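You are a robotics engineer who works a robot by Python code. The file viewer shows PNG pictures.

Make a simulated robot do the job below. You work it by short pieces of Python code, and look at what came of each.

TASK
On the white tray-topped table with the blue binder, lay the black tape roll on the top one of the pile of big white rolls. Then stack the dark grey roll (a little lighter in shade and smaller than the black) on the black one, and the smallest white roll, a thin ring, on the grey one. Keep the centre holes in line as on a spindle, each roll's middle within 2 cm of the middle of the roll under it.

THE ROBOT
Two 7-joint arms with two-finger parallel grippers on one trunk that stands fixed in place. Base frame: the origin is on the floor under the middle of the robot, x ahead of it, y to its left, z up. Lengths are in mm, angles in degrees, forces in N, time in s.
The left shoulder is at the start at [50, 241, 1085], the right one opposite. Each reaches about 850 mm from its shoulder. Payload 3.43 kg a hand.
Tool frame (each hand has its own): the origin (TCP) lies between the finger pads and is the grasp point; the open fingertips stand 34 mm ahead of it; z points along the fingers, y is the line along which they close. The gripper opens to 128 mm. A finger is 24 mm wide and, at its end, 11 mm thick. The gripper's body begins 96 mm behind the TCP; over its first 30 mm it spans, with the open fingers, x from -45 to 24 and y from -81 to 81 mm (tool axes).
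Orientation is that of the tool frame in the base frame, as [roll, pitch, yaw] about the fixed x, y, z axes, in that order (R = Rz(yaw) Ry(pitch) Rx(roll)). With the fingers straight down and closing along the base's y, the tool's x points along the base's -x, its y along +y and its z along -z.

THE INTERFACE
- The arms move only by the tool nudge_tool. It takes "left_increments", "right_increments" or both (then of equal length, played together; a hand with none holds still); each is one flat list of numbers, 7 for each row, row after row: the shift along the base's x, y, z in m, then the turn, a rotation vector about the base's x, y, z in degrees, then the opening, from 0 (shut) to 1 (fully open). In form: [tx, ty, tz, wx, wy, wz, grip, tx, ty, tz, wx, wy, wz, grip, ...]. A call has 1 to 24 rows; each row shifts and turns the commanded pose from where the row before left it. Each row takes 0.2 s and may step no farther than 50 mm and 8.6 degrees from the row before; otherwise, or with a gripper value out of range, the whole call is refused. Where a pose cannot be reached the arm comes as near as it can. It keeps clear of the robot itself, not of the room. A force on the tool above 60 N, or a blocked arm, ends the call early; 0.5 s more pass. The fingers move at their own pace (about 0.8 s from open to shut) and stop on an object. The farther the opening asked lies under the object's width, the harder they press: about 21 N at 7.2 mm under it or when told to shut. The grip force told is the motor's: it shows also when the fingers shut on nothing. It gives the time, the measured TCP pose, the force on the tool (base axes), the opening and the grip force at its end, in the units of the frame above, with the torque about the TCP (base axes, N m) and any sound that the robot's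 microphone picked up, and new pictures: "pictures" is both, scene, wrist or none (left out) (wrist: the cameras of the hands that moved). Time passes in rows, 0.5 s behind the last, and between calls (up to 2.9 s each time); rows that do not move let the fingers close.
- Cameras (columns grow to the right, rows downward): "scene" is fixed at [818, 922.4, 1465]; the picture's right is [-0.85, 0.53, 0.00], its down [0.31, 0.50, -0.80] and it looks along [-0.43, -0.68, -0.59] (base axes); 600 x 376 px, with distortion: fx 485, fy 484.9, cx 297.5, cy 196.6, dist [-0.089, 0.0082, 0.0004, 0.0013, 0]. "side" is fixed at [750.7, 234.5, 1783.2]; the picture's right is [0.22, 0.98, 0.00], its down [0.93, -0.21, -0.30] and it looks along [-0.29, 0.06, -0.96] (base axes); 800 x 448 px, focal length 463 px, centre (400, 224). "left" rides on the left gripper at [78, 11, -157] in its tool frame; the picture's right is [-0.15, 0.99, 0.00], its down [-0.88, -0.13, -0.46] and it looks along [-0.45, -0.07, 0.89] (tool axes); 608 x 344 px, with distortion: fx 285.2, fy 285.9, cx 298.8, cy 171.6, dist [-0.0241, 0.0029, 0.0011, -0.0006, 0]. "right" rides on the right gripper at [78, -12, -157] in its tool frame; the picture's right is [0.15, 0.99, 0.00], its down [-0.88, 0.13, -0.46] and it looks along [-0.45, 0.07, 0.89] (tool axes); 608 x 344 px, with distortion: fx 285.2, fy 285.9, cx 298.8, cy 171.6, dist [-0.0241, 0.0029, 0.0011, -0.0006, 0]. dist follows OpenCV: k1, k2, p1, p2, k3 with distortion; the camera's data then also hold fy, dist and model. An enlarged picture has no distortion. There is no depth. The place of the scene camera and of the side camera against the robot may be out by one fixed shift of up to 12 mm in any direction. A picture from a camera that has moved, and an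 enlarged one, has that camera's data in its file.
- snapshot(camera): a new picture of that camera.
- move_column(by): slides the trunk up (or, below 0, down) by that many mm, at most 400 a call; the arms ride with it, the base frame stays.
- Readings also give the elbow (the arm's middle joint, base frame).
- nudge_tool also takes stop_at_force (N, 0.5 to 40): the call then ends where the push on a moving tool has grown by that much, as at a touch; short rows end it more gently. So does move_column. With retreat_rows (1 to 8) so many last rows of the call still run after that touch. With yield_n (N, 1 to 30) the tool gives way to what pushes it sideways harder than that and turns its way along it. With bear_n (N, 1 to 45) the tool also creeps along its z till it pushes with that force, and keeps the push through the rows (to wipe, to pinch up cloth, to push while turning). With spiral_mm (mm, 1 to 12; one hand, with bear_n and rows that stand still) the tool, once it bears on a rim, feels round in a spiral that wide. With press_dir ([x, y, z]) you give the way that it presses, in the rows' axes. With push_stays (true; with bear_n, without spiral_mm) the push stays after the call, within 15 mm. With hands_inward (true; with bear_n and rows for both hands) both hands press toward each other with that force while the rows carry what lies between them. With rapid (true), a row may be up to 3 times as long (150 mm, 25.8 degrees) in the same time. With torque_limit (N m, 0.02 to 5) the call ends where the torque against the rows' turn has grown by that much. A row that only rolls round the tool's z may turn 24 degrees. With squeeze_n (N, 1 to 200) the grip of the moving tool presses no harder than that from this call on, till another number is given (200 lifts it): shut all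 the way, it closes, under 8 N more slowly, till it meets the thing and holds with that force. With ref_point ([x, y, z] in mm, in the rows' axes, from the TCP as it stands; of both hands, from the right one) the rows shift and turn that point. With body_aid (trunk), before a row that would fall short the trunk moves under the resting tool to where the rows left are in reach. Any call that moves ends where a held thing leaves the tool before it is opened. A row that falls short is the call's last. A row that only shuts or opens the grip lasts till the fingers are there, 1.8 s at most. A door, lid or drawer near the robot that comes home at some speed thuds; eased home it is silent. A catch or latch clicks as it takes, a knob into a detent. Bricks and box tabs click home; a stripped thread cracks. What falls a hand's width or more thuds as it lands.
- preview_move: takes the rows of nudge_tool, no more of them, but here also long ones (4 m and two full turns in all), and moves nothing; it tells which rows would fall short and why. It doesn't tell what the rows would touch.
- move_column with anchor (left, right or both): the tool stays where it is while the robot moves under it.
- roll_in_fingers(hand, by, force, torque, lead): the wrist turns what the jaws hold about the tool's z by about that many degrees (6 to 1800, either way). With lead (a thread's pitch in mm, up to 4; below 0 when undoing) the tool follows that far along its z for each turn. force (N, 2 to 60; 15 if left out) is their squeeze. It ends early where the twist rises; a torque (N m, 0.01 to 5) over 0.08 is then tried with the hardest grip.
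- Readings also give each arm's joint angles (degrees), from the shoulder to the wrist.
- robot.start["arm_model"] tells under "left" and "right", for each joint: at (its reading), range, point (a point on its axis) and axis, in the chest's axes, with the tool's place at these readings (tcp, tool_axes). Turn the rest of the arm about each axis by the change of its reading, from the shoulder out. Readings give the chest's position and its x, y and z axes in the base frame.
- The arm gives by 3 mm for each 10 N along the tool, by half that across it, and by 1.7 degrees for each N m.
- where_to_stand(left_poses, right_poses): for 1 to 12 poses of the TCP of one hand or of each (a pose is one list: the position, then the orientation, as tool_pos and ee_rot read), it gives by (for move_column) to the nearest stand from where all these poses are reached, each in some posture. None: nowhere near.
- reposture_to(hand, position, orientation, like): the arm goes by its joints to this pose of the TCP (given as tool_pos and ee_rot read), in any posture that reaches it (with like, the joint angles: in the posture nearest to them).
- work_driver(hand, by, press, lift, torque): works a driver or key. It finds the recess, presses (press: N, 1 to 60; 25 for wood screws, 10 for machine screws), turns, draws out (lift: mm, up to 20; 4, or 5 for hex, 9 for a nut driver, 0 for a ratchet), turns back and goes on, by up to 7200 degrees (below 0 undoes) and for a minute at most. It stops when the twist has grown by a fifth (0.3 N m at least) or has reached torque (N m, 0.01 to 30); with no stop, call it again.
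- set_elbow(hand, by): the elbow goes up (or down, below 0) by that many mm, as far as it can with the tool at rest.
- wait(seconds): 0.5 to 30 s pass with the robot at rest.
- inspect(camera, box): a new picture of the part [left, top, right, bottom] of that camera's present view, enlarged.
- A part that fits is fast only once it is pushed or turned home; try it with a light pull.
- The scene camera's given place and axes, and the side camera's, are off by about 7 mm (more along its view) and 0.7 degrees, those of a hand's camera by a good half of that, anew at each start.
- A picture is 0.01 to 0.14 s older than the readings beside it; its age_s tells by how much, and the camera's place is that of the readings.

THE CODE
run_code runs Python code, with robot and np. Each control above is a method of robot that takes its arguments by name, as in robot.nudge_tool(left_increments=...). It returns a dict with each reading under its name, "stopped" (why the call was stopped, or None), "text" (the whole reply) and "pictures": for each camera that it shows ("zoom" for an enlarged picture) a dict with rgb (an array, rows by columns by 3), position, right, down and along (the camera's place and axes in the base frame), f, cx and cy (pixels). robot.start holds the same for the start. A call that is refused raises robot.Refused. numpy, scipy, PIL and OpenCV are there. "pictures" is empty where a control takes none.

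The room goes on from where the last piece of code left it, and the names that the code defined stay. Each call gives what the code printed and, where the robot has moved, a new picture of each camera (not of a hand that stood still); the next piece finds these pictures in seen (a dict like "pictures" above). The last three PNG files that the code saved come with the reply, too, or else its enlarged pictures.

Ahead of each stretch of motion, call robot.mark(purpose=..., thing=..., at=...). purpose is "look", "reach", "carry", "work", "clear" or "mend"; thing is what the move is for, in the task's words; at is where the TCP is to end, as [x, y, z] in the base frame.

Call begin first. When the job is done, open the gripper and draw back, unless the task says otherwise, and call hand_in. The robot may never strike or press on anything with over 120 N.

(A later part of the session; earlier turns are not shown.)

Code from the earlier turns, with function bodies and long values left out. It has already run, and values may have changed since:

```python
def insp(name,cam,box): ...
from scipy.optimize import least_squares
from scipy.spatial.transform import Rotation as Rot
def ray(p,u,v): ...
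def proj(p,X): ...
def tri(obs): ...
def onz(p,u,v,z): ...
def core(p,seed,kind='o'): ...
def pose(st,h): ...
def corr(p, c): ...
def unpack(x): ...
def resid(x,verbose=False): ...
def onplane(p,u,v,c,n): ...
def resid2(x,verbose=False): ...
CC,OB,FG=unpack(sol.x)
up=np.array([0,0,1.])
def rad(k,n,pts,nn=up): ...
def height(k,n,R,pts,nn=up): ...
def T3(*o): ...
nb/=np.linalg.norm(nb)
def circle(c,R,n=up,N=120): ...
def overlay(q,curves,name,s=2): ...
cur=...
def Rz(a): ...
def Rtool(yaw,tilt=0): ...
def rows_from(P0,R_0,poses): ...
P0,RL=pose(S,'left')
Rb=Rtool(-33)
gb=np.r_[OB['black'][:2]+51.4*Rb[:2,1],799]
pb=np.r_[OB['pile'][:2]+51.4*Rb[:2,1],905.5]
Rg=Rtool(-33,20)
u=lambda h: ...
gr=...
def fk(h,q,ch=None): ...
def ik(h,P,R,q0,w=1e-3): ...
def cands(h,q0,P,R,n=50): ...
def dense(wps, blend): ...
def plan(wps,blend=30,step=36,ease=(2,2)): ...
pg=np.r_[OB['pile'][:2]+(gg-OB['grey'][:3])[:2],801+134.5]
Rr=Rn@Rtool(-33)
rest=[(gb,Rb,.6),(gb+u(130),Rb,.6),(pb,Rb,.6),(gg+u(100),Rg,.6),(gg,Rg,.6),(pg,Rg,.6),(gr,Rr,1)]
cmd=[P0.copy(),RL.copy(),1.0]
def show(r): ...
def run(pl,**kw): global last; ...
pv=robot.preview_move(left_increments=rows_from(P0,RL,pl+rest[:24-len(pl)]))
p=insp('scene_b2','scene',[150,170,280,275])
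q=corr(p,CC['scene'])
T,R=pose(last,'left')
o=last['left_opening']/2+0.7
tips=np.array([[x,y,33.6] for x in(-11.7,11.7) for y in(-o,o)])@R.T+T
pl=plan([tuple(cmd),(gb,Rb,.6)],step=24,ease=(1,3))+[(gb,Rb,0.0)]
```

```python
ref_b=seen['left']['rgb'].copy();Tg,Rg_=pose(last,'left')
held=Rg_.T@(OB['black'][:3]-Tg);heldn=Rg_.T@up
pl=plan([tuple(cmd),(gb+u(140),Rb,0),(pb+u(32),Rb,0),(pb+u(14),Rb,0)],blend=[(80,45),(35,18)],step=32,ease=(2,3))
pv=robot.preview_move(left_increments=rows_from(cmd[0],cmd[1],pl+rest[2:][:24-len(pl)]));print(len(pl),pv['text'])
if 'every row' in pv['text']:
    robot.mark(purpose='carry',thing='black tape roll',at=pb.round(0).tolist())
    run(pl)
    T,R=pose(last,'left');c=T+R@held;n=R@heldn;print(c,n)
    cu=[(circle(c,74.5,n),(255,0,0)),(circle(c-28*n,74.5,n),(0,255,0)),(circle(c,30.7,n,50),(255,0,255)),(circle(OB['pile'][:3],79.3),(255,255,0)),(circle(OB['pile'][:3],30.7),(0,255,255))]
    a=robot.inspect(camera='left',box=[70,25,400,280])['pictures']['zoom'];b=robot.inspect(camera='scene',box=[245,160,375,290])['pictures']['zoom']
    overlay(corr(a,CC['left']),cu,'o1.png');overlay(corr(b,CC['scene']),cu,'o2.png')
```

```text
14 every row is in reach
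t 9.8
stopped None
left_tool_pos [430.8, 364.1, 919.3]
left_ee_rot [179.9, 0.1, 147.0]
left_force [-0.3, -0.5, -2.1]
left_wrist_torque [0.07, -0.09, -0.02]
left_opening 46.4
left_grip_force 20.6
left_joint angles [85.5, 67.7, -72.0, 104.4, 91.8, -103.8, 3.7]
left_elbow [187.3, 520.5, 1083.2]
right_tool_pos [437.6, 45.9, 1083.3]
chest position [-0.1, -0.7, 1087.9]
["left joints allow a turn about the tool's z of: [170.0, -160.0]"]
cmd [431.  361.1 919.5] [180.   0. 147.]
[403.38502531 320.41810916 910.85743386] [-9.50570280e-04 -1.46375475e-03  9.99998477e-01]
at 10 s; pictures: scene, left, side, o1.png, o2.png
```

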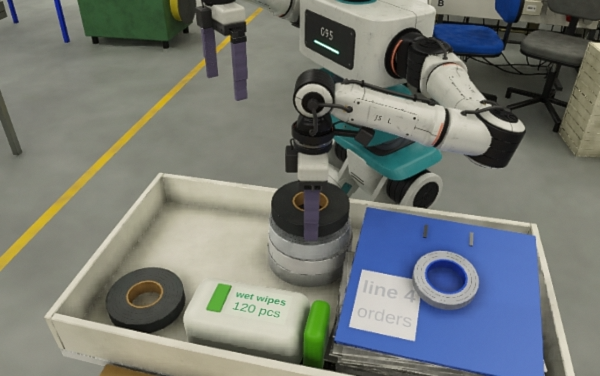

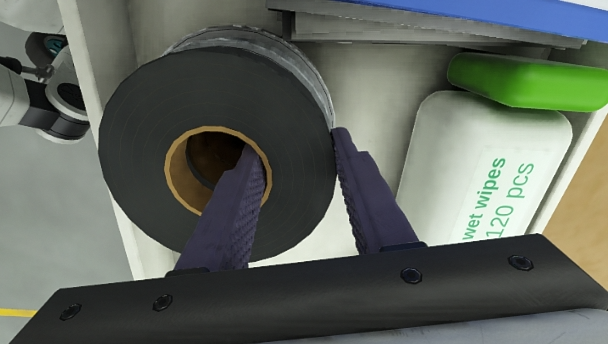

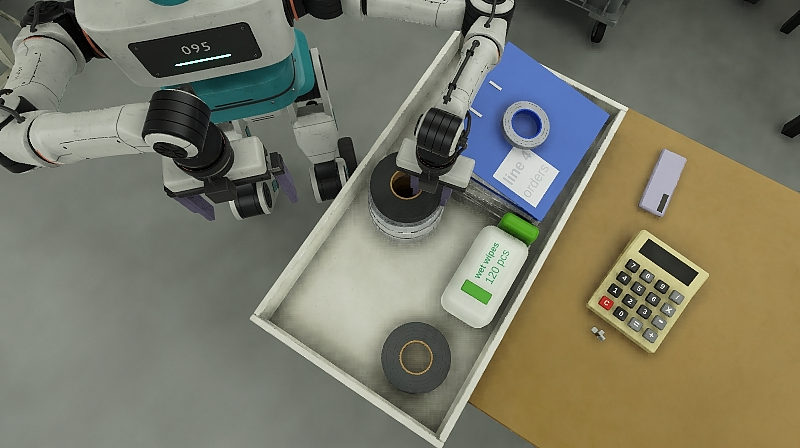

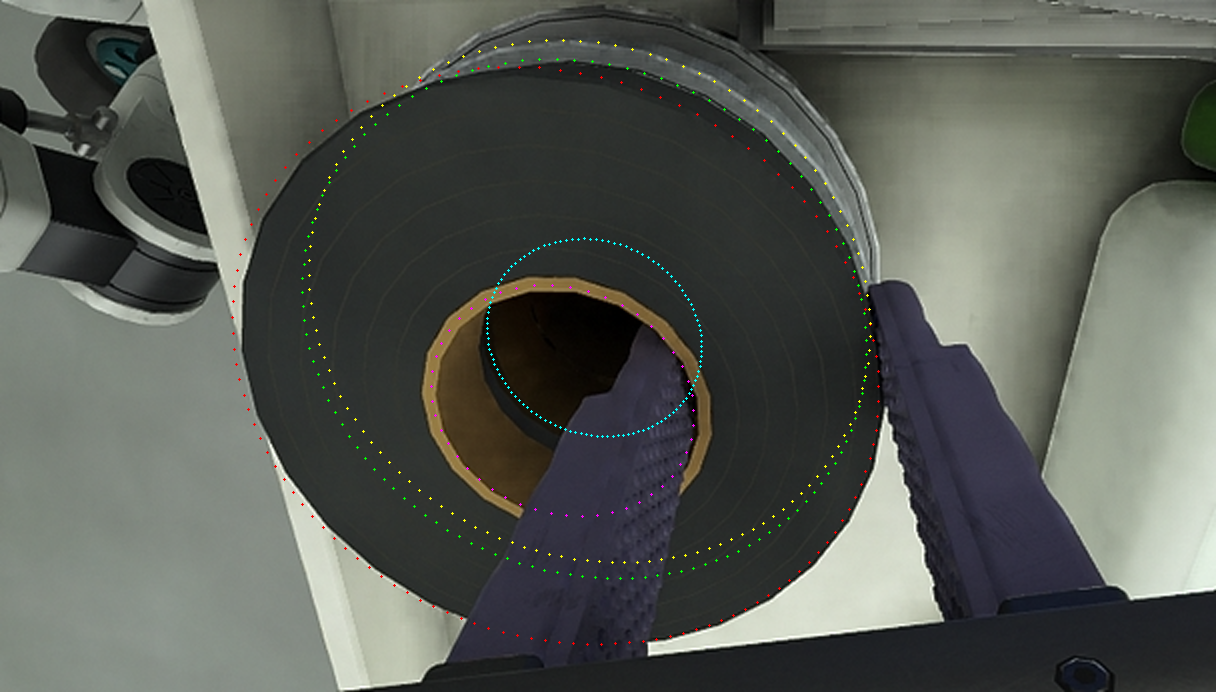

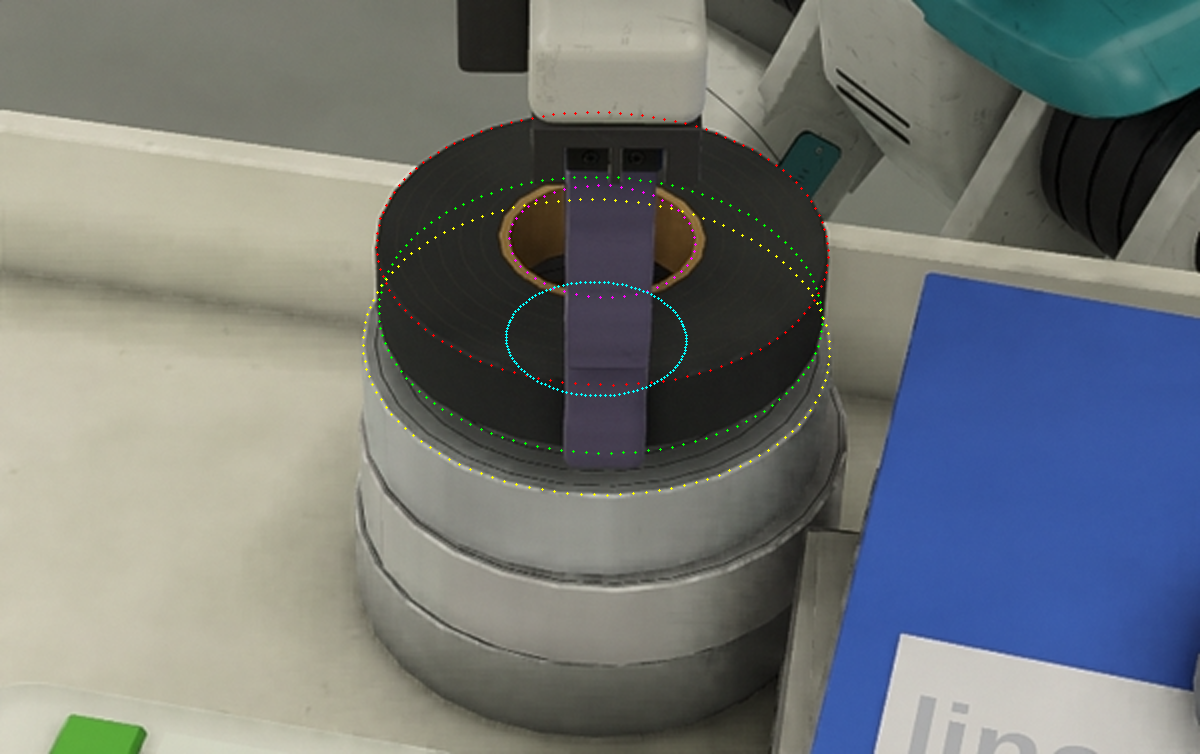

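```python
c0=cmd[0].copy()
pl=[(c0+np.array([-0.3,-1.5,0])*min(1,(i+1)/2)-u(d),Rb,0) for i,d in enumerate([4.5,9,12.5,14.5,16,17,18])]
run(pl,stop_at_force=3)
```

```text
t 11.8
stopped stopped in row 7 (left hand): the force on the tool changed by as much as was asked; the commanded pose now lies on the row's line, as far along as the tool got
left_tool_pos [429.8, 360.0, 904.5]
left_ee_rot [180.0, 0.1, 147.0]
left_force [-0.2, 0.0, 0.7]
left_wrist_torque [-0.06, 0.07, 0.02]
left_opening 46.4
left_grip_force 20.3
left_joint angles [83.6, 67.9, -72.6, 105.1, 90.7, -101.7, 4.1]
left_elbow [181.2, 523.3, 1078.7]
right_tool_pos [437.5, 45.8, 1083.3]
chest position [-0.2, -0.7, 1087.9]
["left joints allow a turn about the tool's z of: [170.0, -160.0]", "stopped in row 7 (left hand): the force on the tool changed by as much as was asked; the commanded pose now lies on the row's line, as far along as the tool got"]
cmd [429.8 360.  904.5] [1.80e+02 1.00e-01 1.47e+02]
at 12 s; pictures: scene, left, side
```

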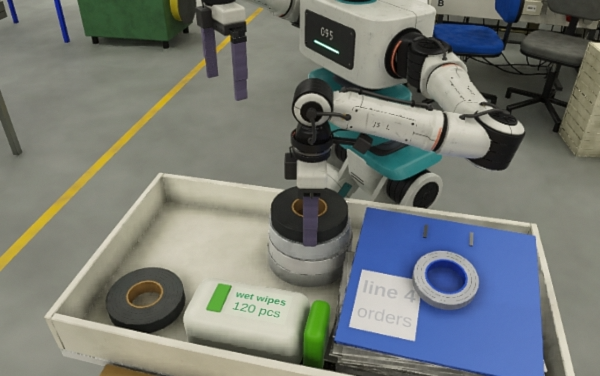

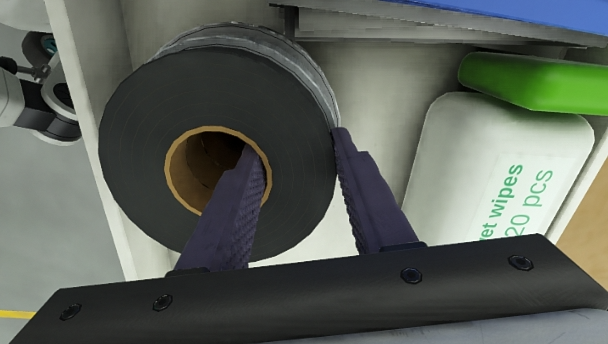

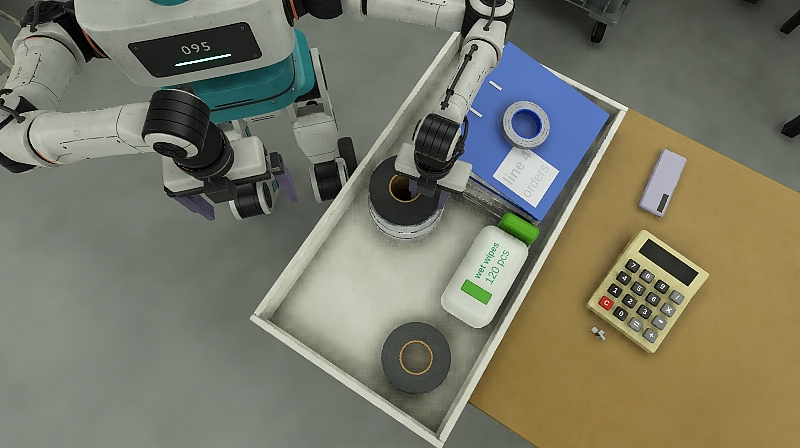

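```python
cmd[0]=np.array([c0[0]-0.3,c0[1]-1.5,904.5]);cmd[1]=Rb.copy()
gg=np.r_[OB['grey'][:2]-49.9*Rg[:2,1]+7*Rg[:2,0]/np.cos(np.radians(20)),801.5]
p0=cmd[0].copy()
pl=plan([(p0,Rb,.6),(p0+u(72),Rb,.6),(gg+u(130),Rg,.58),(gg+u(55),Rg,.58)],blend=[(32,50),(55,50)],step=38,ease=(2,3))
pv=robot.preview_move(left_increments=rows_from(cmd[0],cmd[1],pl+[(gg,Rg,.58),(gg+u(160),Rg,0),(pg+u(25),Rg,0),(pg,Rg,0),(pg+u(70),Rg,0),(gr,Rr,1)]));print(len(pl),pv['text'])
if 'every row' in pv['text']:
    robot.mark(purpose='clear',thing='black tape roll',at=p0.round(0).tolist())
    run([(p0,Rb,.6)])
    if last['left_opening']>70:
        robot.mark(purpose='reach',thing='dark grey roll',at=gg.round(0).tolist())
        run(pl)
        a=robot.inspect(camera='left',box=[190,25,520,270])['pictures']['zoom'];b=robot.inspect(camera='scene',box=[70,180,260,345])['pictures']['zoom']
        overlay(corr(a,CC['left']),cur[4:8],'o1.png');overlay(corr(b,CC['scene']),cur[4:8],'o2.png')
```

```text
14 every row is in reach
t 12.6
stopped None
left_tool_pos [429.8, 359.9, 904.4]
left_ee_rot [180.0, 0.1, 147.0]
left_force [0.4, -0.5, 0.3]
left_wrist_torque [0.01, -0.02, -0.04]
left_opening 76.4
left_grip_force 0.1
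left_joint angles [83.6, 67.9, -72.6, 105.1, 90.7, -101.7, 4.1]
left_elbow [181.2, 523.3, 1078.7]
right_tool_pos [437.5, 45.8, 1083.4]
chest position [-0.2, -0.7, 1087.9]
["left joints allow a turn about the tool's z of: [170.0, -160.0]"]
cmd [430.7 359.6 904.5] [180.   0. 147.]
t 15.7
stopped None
left_tool_pos [698.7, 226.4, 855.6]
left_ee_rot [180.0, 19.9, 146.9]
left_force [0.8, 0.7, -0.5]
left_wrist_torque [-0.01, 0.0, 0.05]
left_opening 73.1
left_grip_force 0.1
left_joint angles [83.0, 22.9, -73.0, 42.6, 80.2, -75.5, -15.3]
left_elbow [341.4, 345.3, 1056.7]
right_tool_pos [437.5, 45.8, 1083.7]
chest position [-0.2, -0.8, 1087.5]
["left joints allow a turn about the tool's z of: [150.0, -190.0]"]
cmd [700.2 225.7 856.5] [180.  20. 147.]
at 16 s; pictures: scene, left, side, o1.png, o2.png
```

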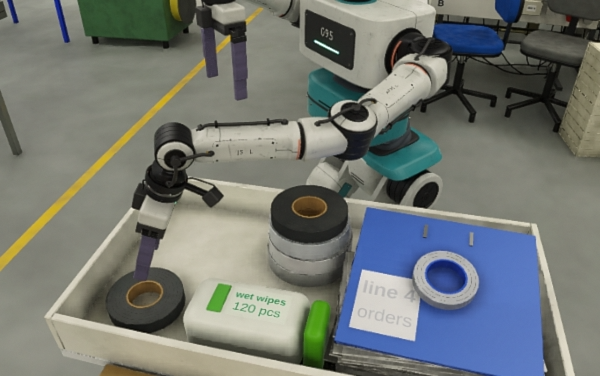

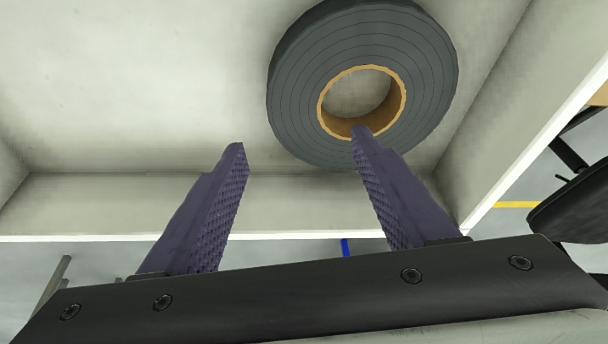

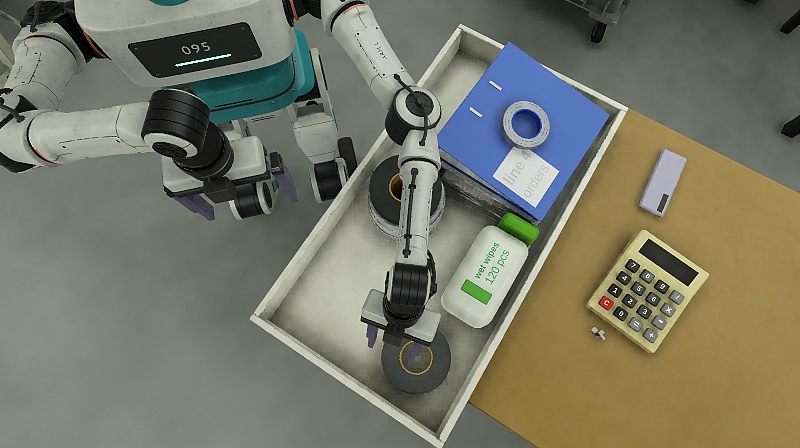

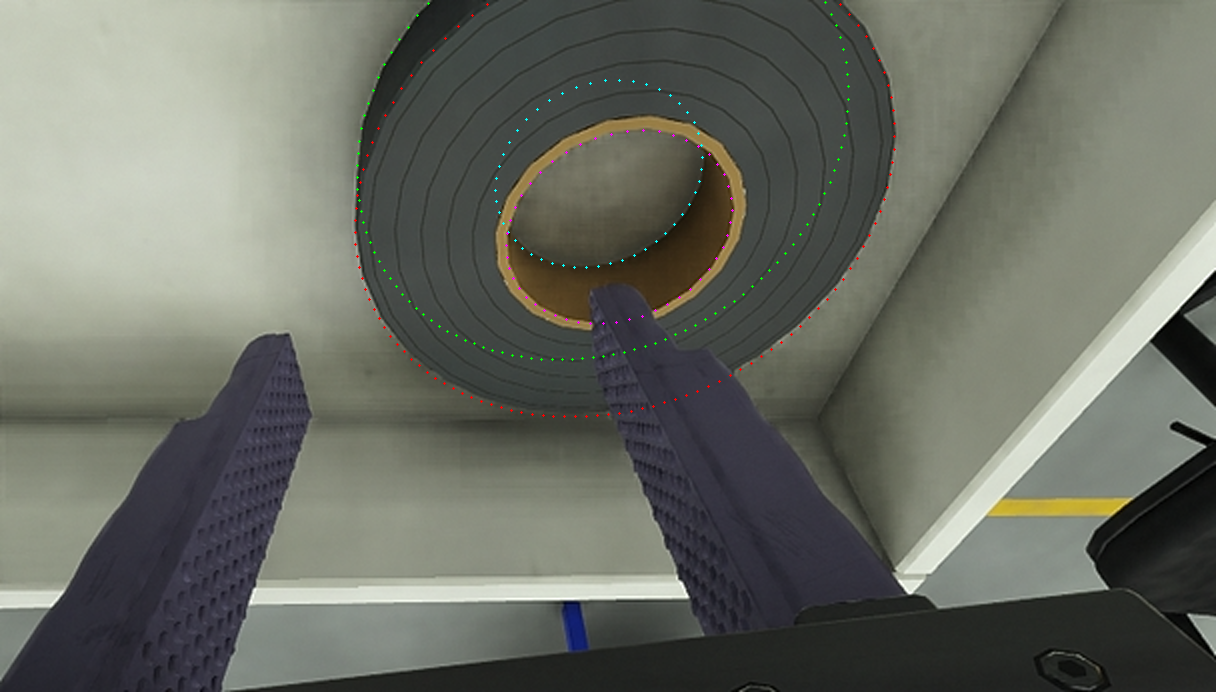

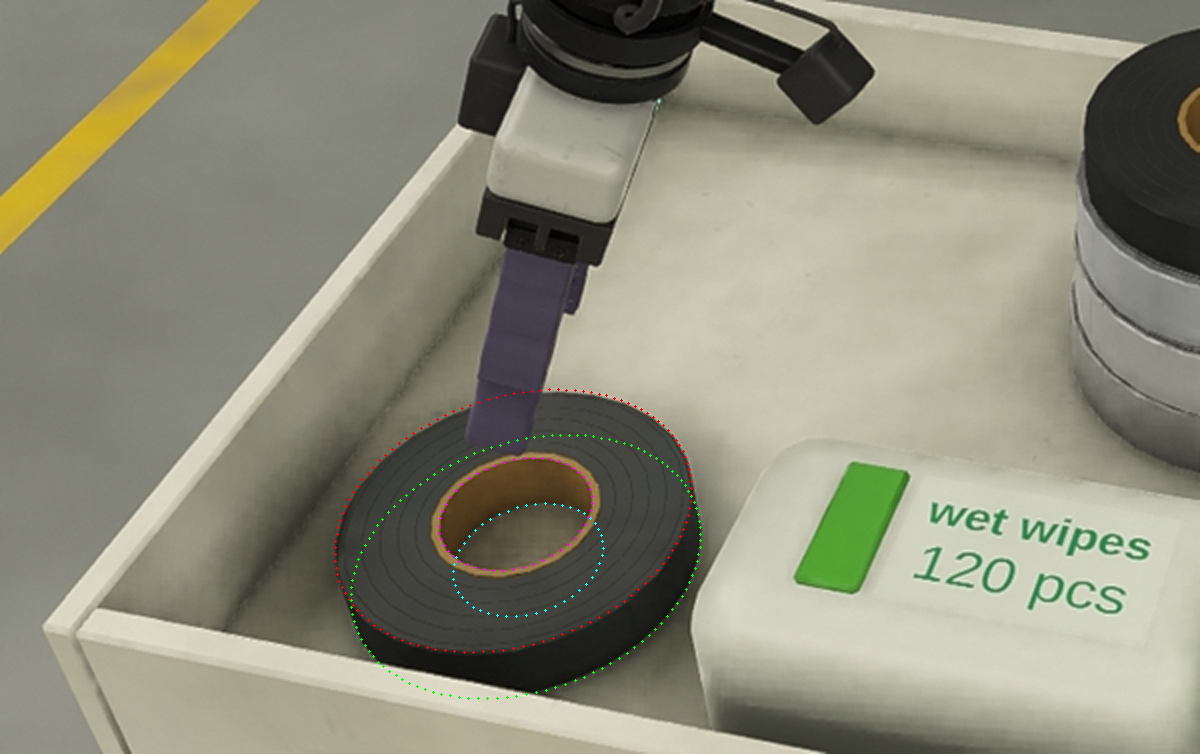

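```python
g2=gg+np.array([1.0,-0.5,0])
pl=plan([tuple(cmd),(g2,Rg,.58)],step=22,ease=(1,3))+[(g2,Rg,0.0)]
run(pl)
Tg,Rg_=pose(last,'left')
a=robot.inspect(camera='left',box=[190,25,520,270])['pictures']['zoom'];overlay(corr(a,CC['left']),cur[4:8],'o1.png')
b=corr(robot.inspect(camera='scene',box=[245,160,375,290])['pictures']['zoom'],CC['scene'])
def fitc(P):
    s=least_squares(lambda x:np.linalg.norm(P[:,:2]-x[:2],axis=1)-x[2],np.r_[P[:,:2].mean(0),33],loss='soft_l1',f_scale=0.5);return s.x.round(1),s.fun.std().round(2)
e,pts=core(b,proj(b,[403,318,896])[0]);print('black now',fitc(np.array([onz(b,x+.5,y+.5,895.8) for x,y in pts])))
```

```text
t 18.4
stopped None
left_tool_pos [701.1, 225.5, 799.8]
left_ee_rot [180.0, 19.8, 147.0]
left_force [-0.4, -0.7, 0.7]
left_wrist_torque [0.0, 0.03, -0.01]
left_opening 46.4
left_grip_force 20.9
left_joint angles [77.9, 21.2, -72.5, 39.2, 78.8, -70.4, -17.8]
left_elbow [343.8, 335.4, 1033.1]
right_tool_pos [437.5, 45.9, 1083.4]
chest position [-0.2, -0.7, 1087.5]
["left joints allow a turn about the tool's z of: [150.0, -190.0]"]
cmd [701.2 225.2 801.5] [180.  20. 147.]
black now (array([402.9, 316.8,  33.8]), np.float64(0.28))
at 18 s; pictures: scene, left, side, o1.png
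```

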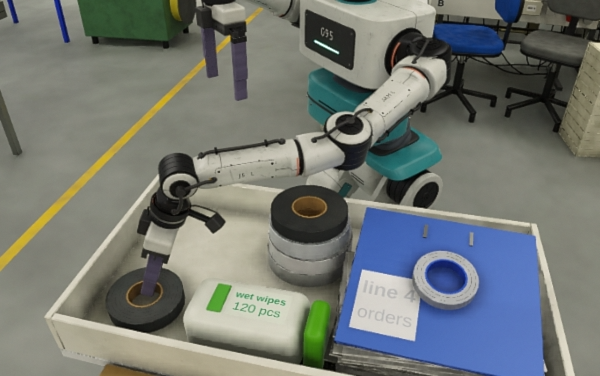

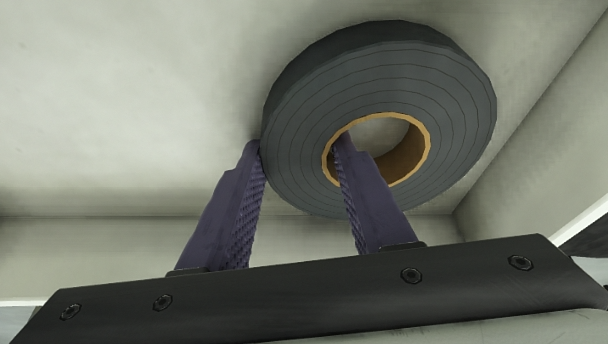

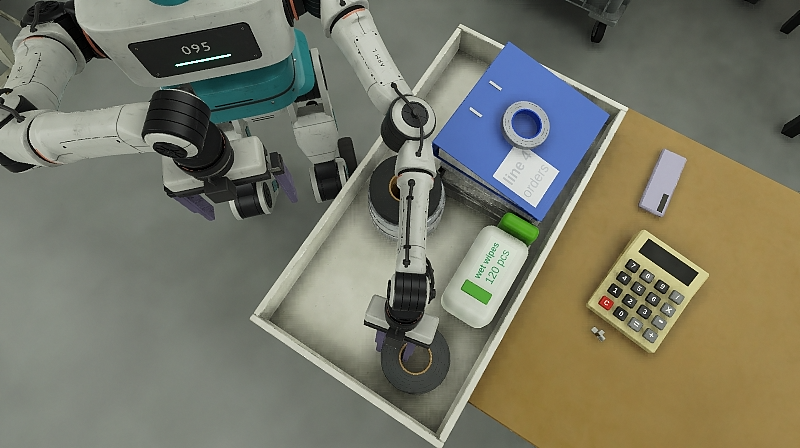

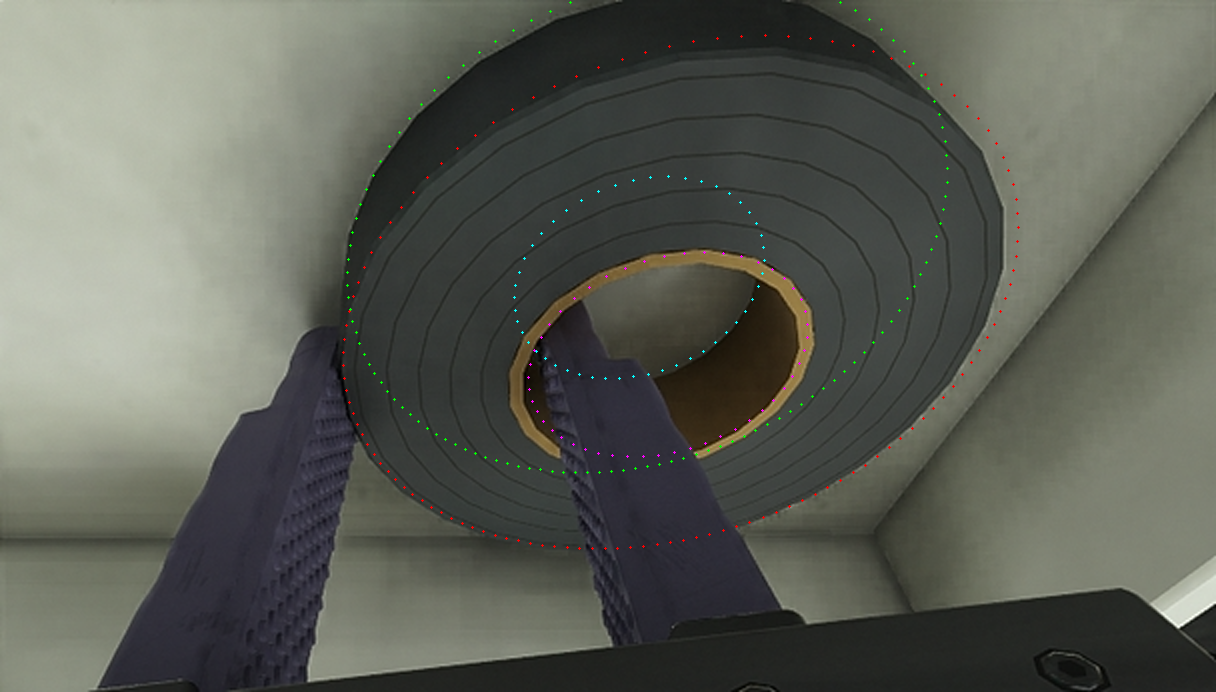

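```python
qa=corr(a,CC['left'])
pts=np.array([(510,390),(530,335),(610,272),(695,250),(765,262),(813,335),(790,393),(735,442),(535,443)])/2
cg,sdv=fitc(np.array([onz(qa,x,y,789.6) for x,y in pts]));print(cg,sdv)
held=Rg_.T@(np.r_[cg[:2],789.6]-Tg);heldn=Rg_.T@up
tgt=np.array([402.9,317.2,896+28.5])
pg=tgt-Rg@held;print(pg)
p0=cmd[0].copy()
pl=plan([(p0,Rg,0),(p0+u(168),Rg,0),(pg+u(34),Rg,0),(pg+u(14),Rg,0)],blend=[(75,60),(45,20)],step=34,ease=(2,4))
pr=np.r_[tgt[:2],961.5]
pv=robot.preview_move(left_increments=rows_from(cmd[0],cmd[1],pl+[(pg,Rg,0),(pg+u(70),Rg,0),(gr,Rr,1),(pr,Rb,1)][:24-len(pl)]));print(len(pl),pv['text'])
if 'every row' in pv['text'] and np.linalg.norm(cg[:2]-OB['grey'][:2])<5:
    robot.mark(purpose='carry',thing='dark grey roll',at=pg.round(0).tolist())
    run(pl)
    T,R=pose(last,'left');c=T+R@held;n=R@heldn;print(c,n)
    cu=[(circle(c,71.5,n),(255,0,0)),(circle(c-28.5*n,71.5,n),(0,255,0)),(circle(c,30.7,n,50),(255,0,255)),(circle([402.9,316.8,896],74.5),(255,255,0))]
    a=robot.inspect(camera='left',box=[190,0,530,250])['pictures']['zoom'];b=robot.inspect(camera='scene',box=[245,150,375,280])['pictures']['zoom']
    overlay(corr(a,CC['left']),cu,'o1.png');overlay(corr(b,CC['scene']),cu,'o2.png')
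```

```text
[734.7 261.2  33.7] 0.31
[369.27018407 281.51936269 934.66944451]
18 every row is in reach
t 22.4
stopped None
left_tool_pos [367.1, 282.5, 946.0]
left_ee_rot [179.9, 20.1, 147.1]
left_force [0.7, 0.0, -0.8]
left_wrist_torque [-0.04, 0.03, 0.03]
left_opening 46.4
left_grip_force 20.9
left_joint angles [80.2, 82.0, -60.6, 133.9, 96.0, -86.2, 19.6]
left_elbow [110.8, 545.6, 1085.8]
right_tool_pos [437.5, 45.9, 1083.3]
chest position [-0.1, -0.3, 1086.0]
["left joints allow a turn about the tool's z of: [190.0, -150.0]"]
cmd [369.3 281.5 948.7] [180.  20. 147.]
[400.66994545 318.26370273 935.92496506] [-0.00528778  0.001465    0.99998495]
at 22 s; pictures: scene, left, side, o1.png, o2.png
```

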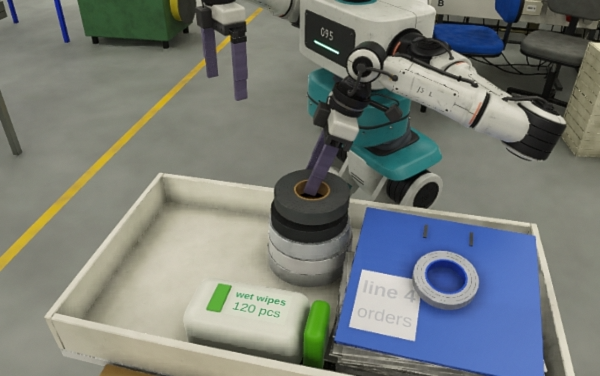

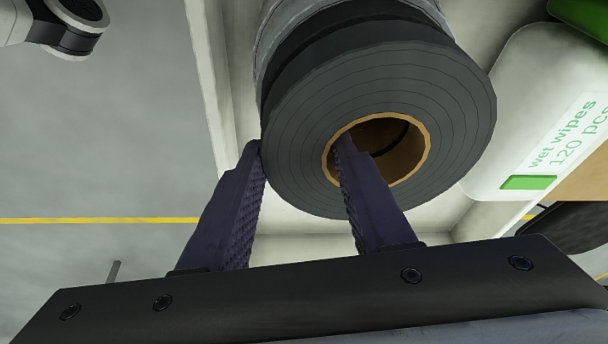

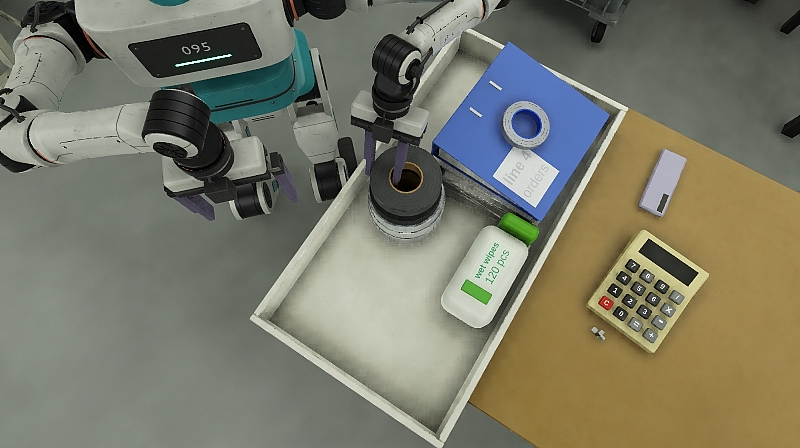

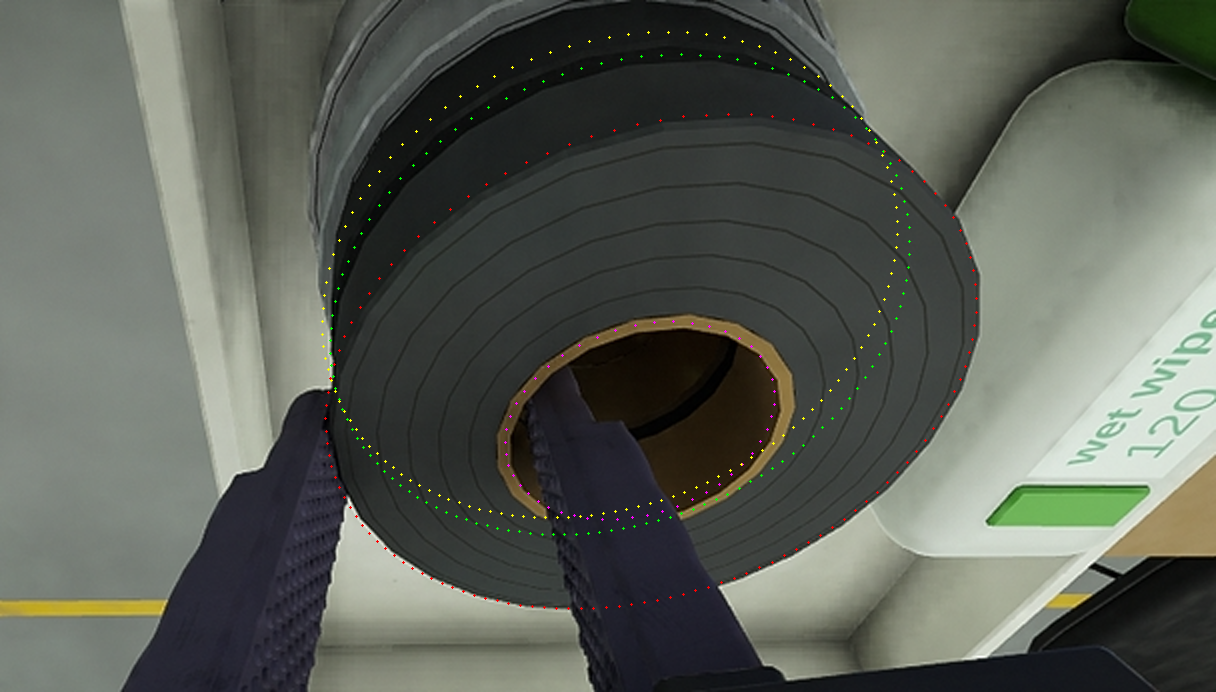

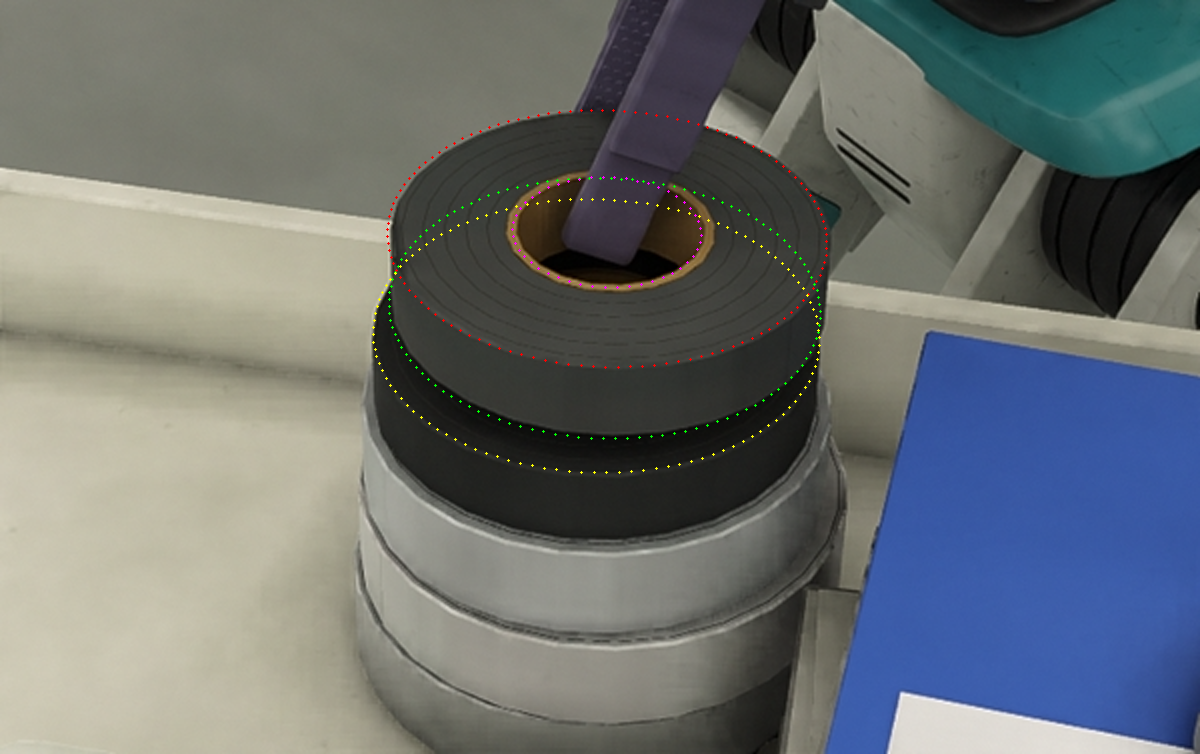

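```python
c0=cmd[0].copy();sh=np.array([1.5,-0.8,0])
pl=[(c0+sh*min(1,(i+1)/2)-u(d),Rg,0) for i,d in enumerate([4,8,11,13,14.5,15.5,16.5,17.5])]
run(pl,stop_at_force=3)
```

```text
t 24.2
stopped stopped in row 6 (left hand): the force on the tool changed by as much as was asked; the commanded pose now lies on the row's line, as far along as the tool got
left_tool_pos [369.4, 281.4, 934.4]
left_ee_rot [179.9, 20.1, 147.1]
left_force [0.2, -0.2, 0.2]
left_wrist_torque [0.0, 0.04, -0.02]
left_opening 46.4
left_grip_force 21.0
left_joint angles [78.5, 82.0, -61.6, 134.3, 94.0, -84.4, 19.7]
left_elbow [110.5, 545.7, 1082.5]
right_tool_pos [437.4, 45.8, 1083.3]
chest position [-0.1, -0.4, 1086.0]
["left joints allow a turn about the tool's z of: [190.0, -150.0]", "stopped in row 6 (left hand): the force on the tool changed by as much as was asked; the commanded pose now lies on the row's line, as far along as the tool got"]
cmd [369.4 281.4 934.4] [179.9  20.1 147.1]
at 24 s; pictures: scene, left, side
```

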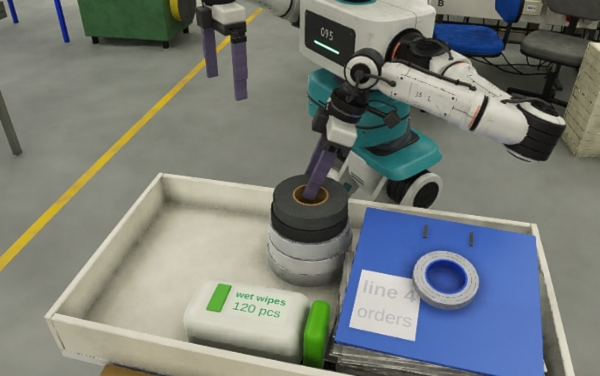

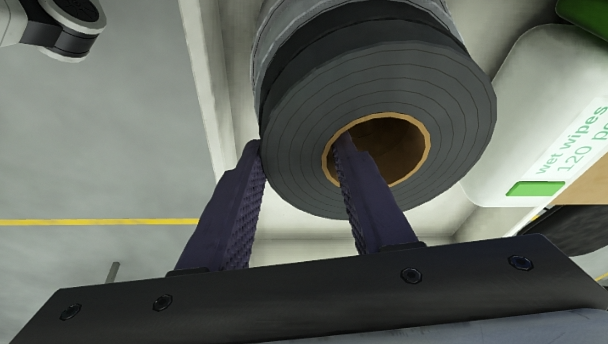

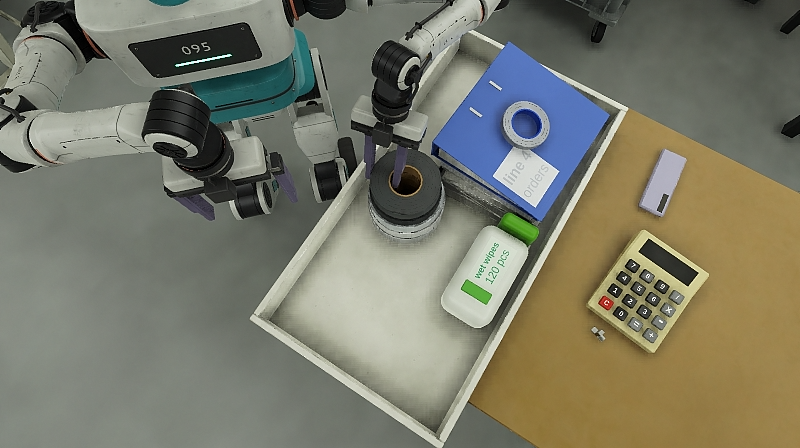

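```python
cmd[0]=np.r_[(c0+sh)[:2],934.4];cmd[1]=Rg.copy()
gr=OB['ring'][:3]+nb*20.3
p0=cmd[0].copy()
pl=plan([(p0,Rg,.58),(p0+u(75),Rg,.58),(gr+nb*80,Rr,1),(gr+nb*42,Rr,1)],blend=[(35,50),(50,30)],step=38,ease=(2,3))
pv=robot.preview_move(left_increments=rows_from(cmd[0],cmd[1],pl+[(gr,Rr,1),(gr+nb*60,Rr,0),(pr+u(30),Rb,0),(pr,Rb,0),(pr+u(70),Rb,1)]));print(len(pl),pv['text'])
if 'every row' in pv['text']:
    robot.mark(purpose='clear',thing='dark grey roll',at=p0.round(0).tolist())
    run([(p0,Rg,.58)])
    if last['left_opening']>68:
        robot.mark(purpose='reach',thing='smallest white roll',at=gr.round(0).tolist())
        run(pl)
        a=robot.inspect(camera='left',box=[160,20,440,230])['pictures']['zoom'];b=robot.inspect(camera='scene',box=[380,200,520,325])['pictures']['zoom']
        overlay(corr(a,CC['left']),cur[12:16],'o1.png');overlay(corr(b,CC['scene']),cur[12:16],'o2.png')
```

```text
14 every row is in reach
t 25.2
stopped None
left_tool_pos [369.4, 280.0, 932.8]
left_ee_rot [179.9, 20.1, 147.1]
left_force [0.0, 0.1, -0.6]
left_wrist_torque [-0.04, 0.0, 0.01]
left_opening 74.1
left_grip_force 0.0
left_joint angles [78.5, 81.8, -61.7, 134.2, 93.9, -84.5, 19.8]
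left_elbow [112.6, 546.0, 1083.4]
right_tool_pos [437.5, 45.8, 1083.4]
chest position [-0.1, -0.4, 1086.0]
["left joints allow a turn about the tool's z of: [190.0, -150.0]"]
cmd [370.8 280.7 934.4] [180.  20. 147.]
t 29.8
stopped None
left_tool_pos [333.0, 606.3, 968.2]
left_ee_rot [-170.4, -2.7, 146.8]
left_force [0.1, 0.3, 0.2]
left_wrist_torque [-0.01, 0.04, 0.01]
left_opening 127.4
left_grip_force 0.0
left_joint angles [148.8, 83.9, -133.9, 72.8, 95.9, -114.3, -44.4]
left_elbow [82.5, 547.2, 1117.3]
right_tool_pos [437.4, 45.8, 1083.5]
chest position [1.0, 0.7, 1086.1]
["left joints allow a turn about the tool's z of: [120.0, -210.0]"]
cmd [332.  604.3 967.4] [-170.5   -2.6  146.8]
at 30 s; pictures: scene, left, side, o1.png, o2.png
```

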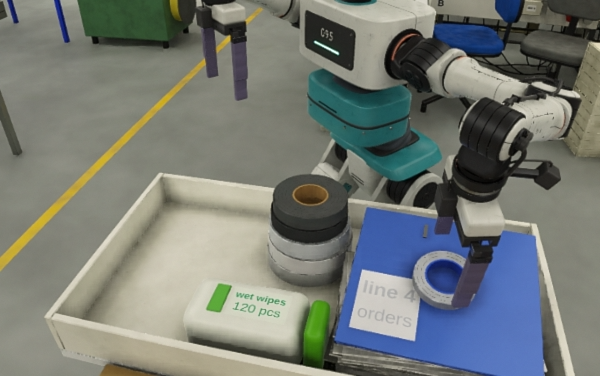

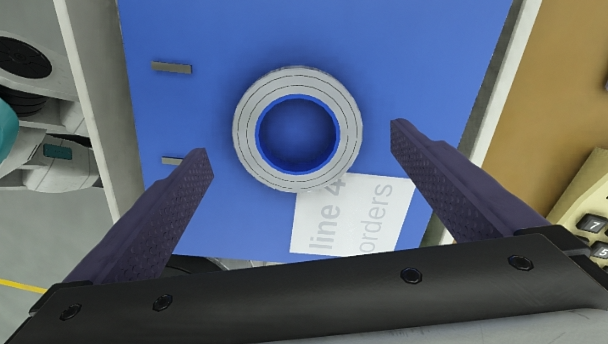

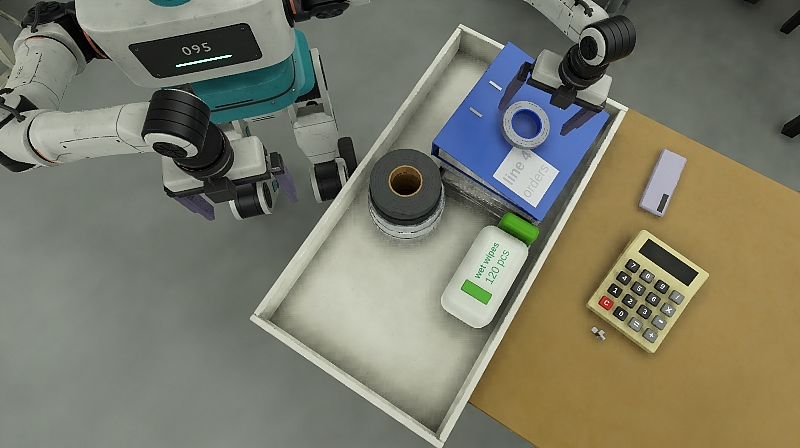

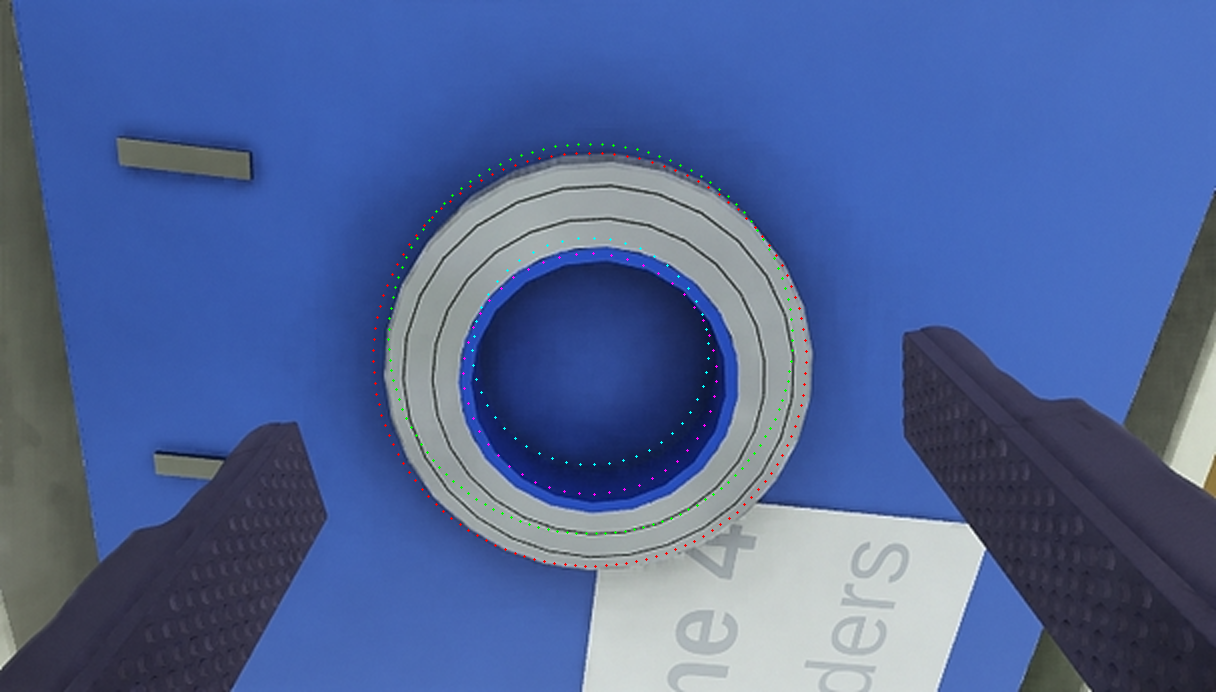

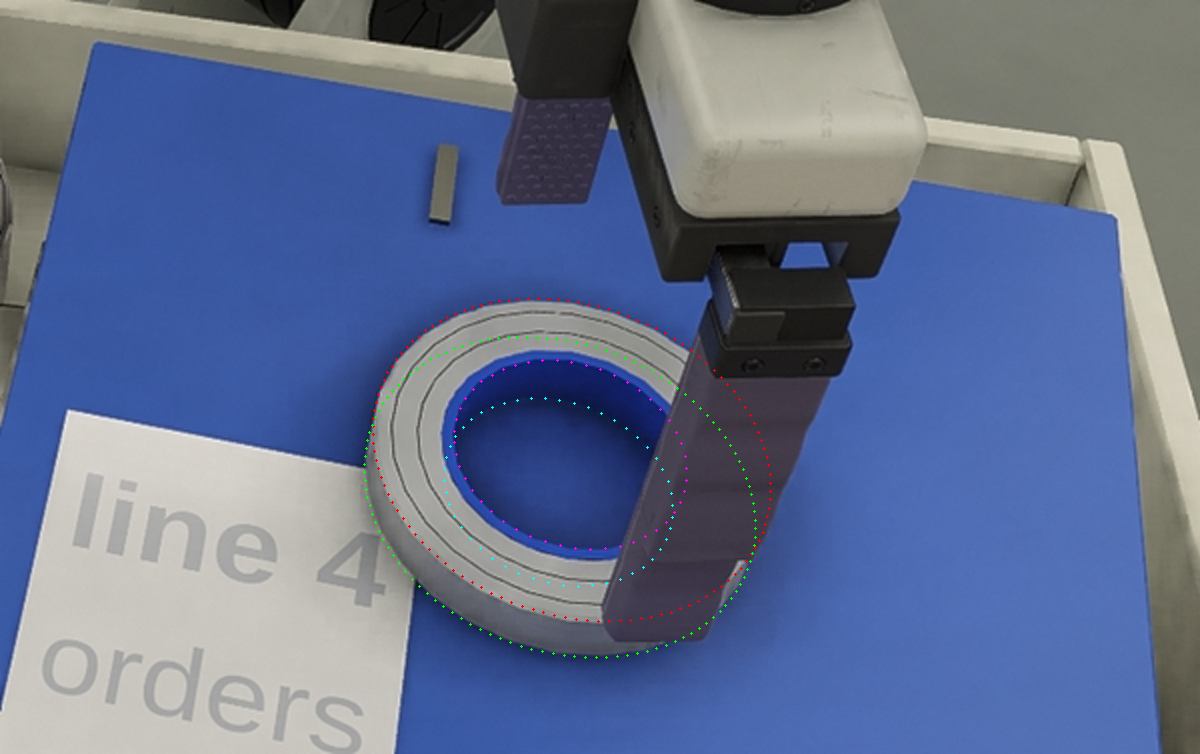

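```python
ringc=OB['ring'][:3]+np.array([1.6,0.5,-0.25])
g3=ringc+nb*20.3
pl=plan([tuple(cmd),(g3,Rr,1)],step=18,ease=(1,3))+[(g3,Rr,0.0)]
run(pl)
Tg,Rg_=pose(last,'left');print(Rg_.T@(ringc-Tg))
a=robot.inspect(camera='left',box=[160,20,440,260])['pictures']['zoom'];overlay(corr(a,CC['left']),[(circle(ringc,52.4,nb),(255,0,0)),(circle(ringc,30.7,nb),(255,0,255))],'o1.png')
b=corr(robot.inspect(camera='scene',box=[245,150,375,280])['pictures']['zoom'],CC['scene'])
s_=corr(robot.inspect(camera='side',box=[340,130,480,250])['pictures']['zoom'],CC['side'])
for q in (b,s_):
    e,pts=core(q,proj(q,[403,318,924])[0]);print('grey now',fitc(np.array([onz(q,x+.5,y+.5,924) for x,y in pts])))
```

```text
t 32.4
stopped None
left_tool_pos [328.8, 599.7, 924.3]
left_ee_rot [-170.3, -2.7, 146.8]
left_force [-0.5, 1.0, 0.7]
left_wrist_torque [-0.05, 0.03, 0.02]
left_opening 103.2
left_grip_force 20.9
left_joint angles [145.5, 88.3, -133.9, 77.7, 94.3, -110.1, -42.7]
left_elbow [75.1, 550.6, 1097.5]
right_tool_pos [437.5, 45.9, 1083.3]
chest position [1.2, 0.7, 1086.1]
["left joints allow a turn about the tool's z of: [130.0, -210.0]"]
cmd [328.3 600.1 925.7] [-170.5   -2.6  146.8]
[ 0.69625504 -0.10543722 18.92368209]
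grey now (array([401.3, 316.7,  34.1]), np.float64(0.3))
grey now (array([401.6, 317.1,  33.6]), np.float64(0.22))
at 32 s; pictures: scene, left, side, o1.png
```

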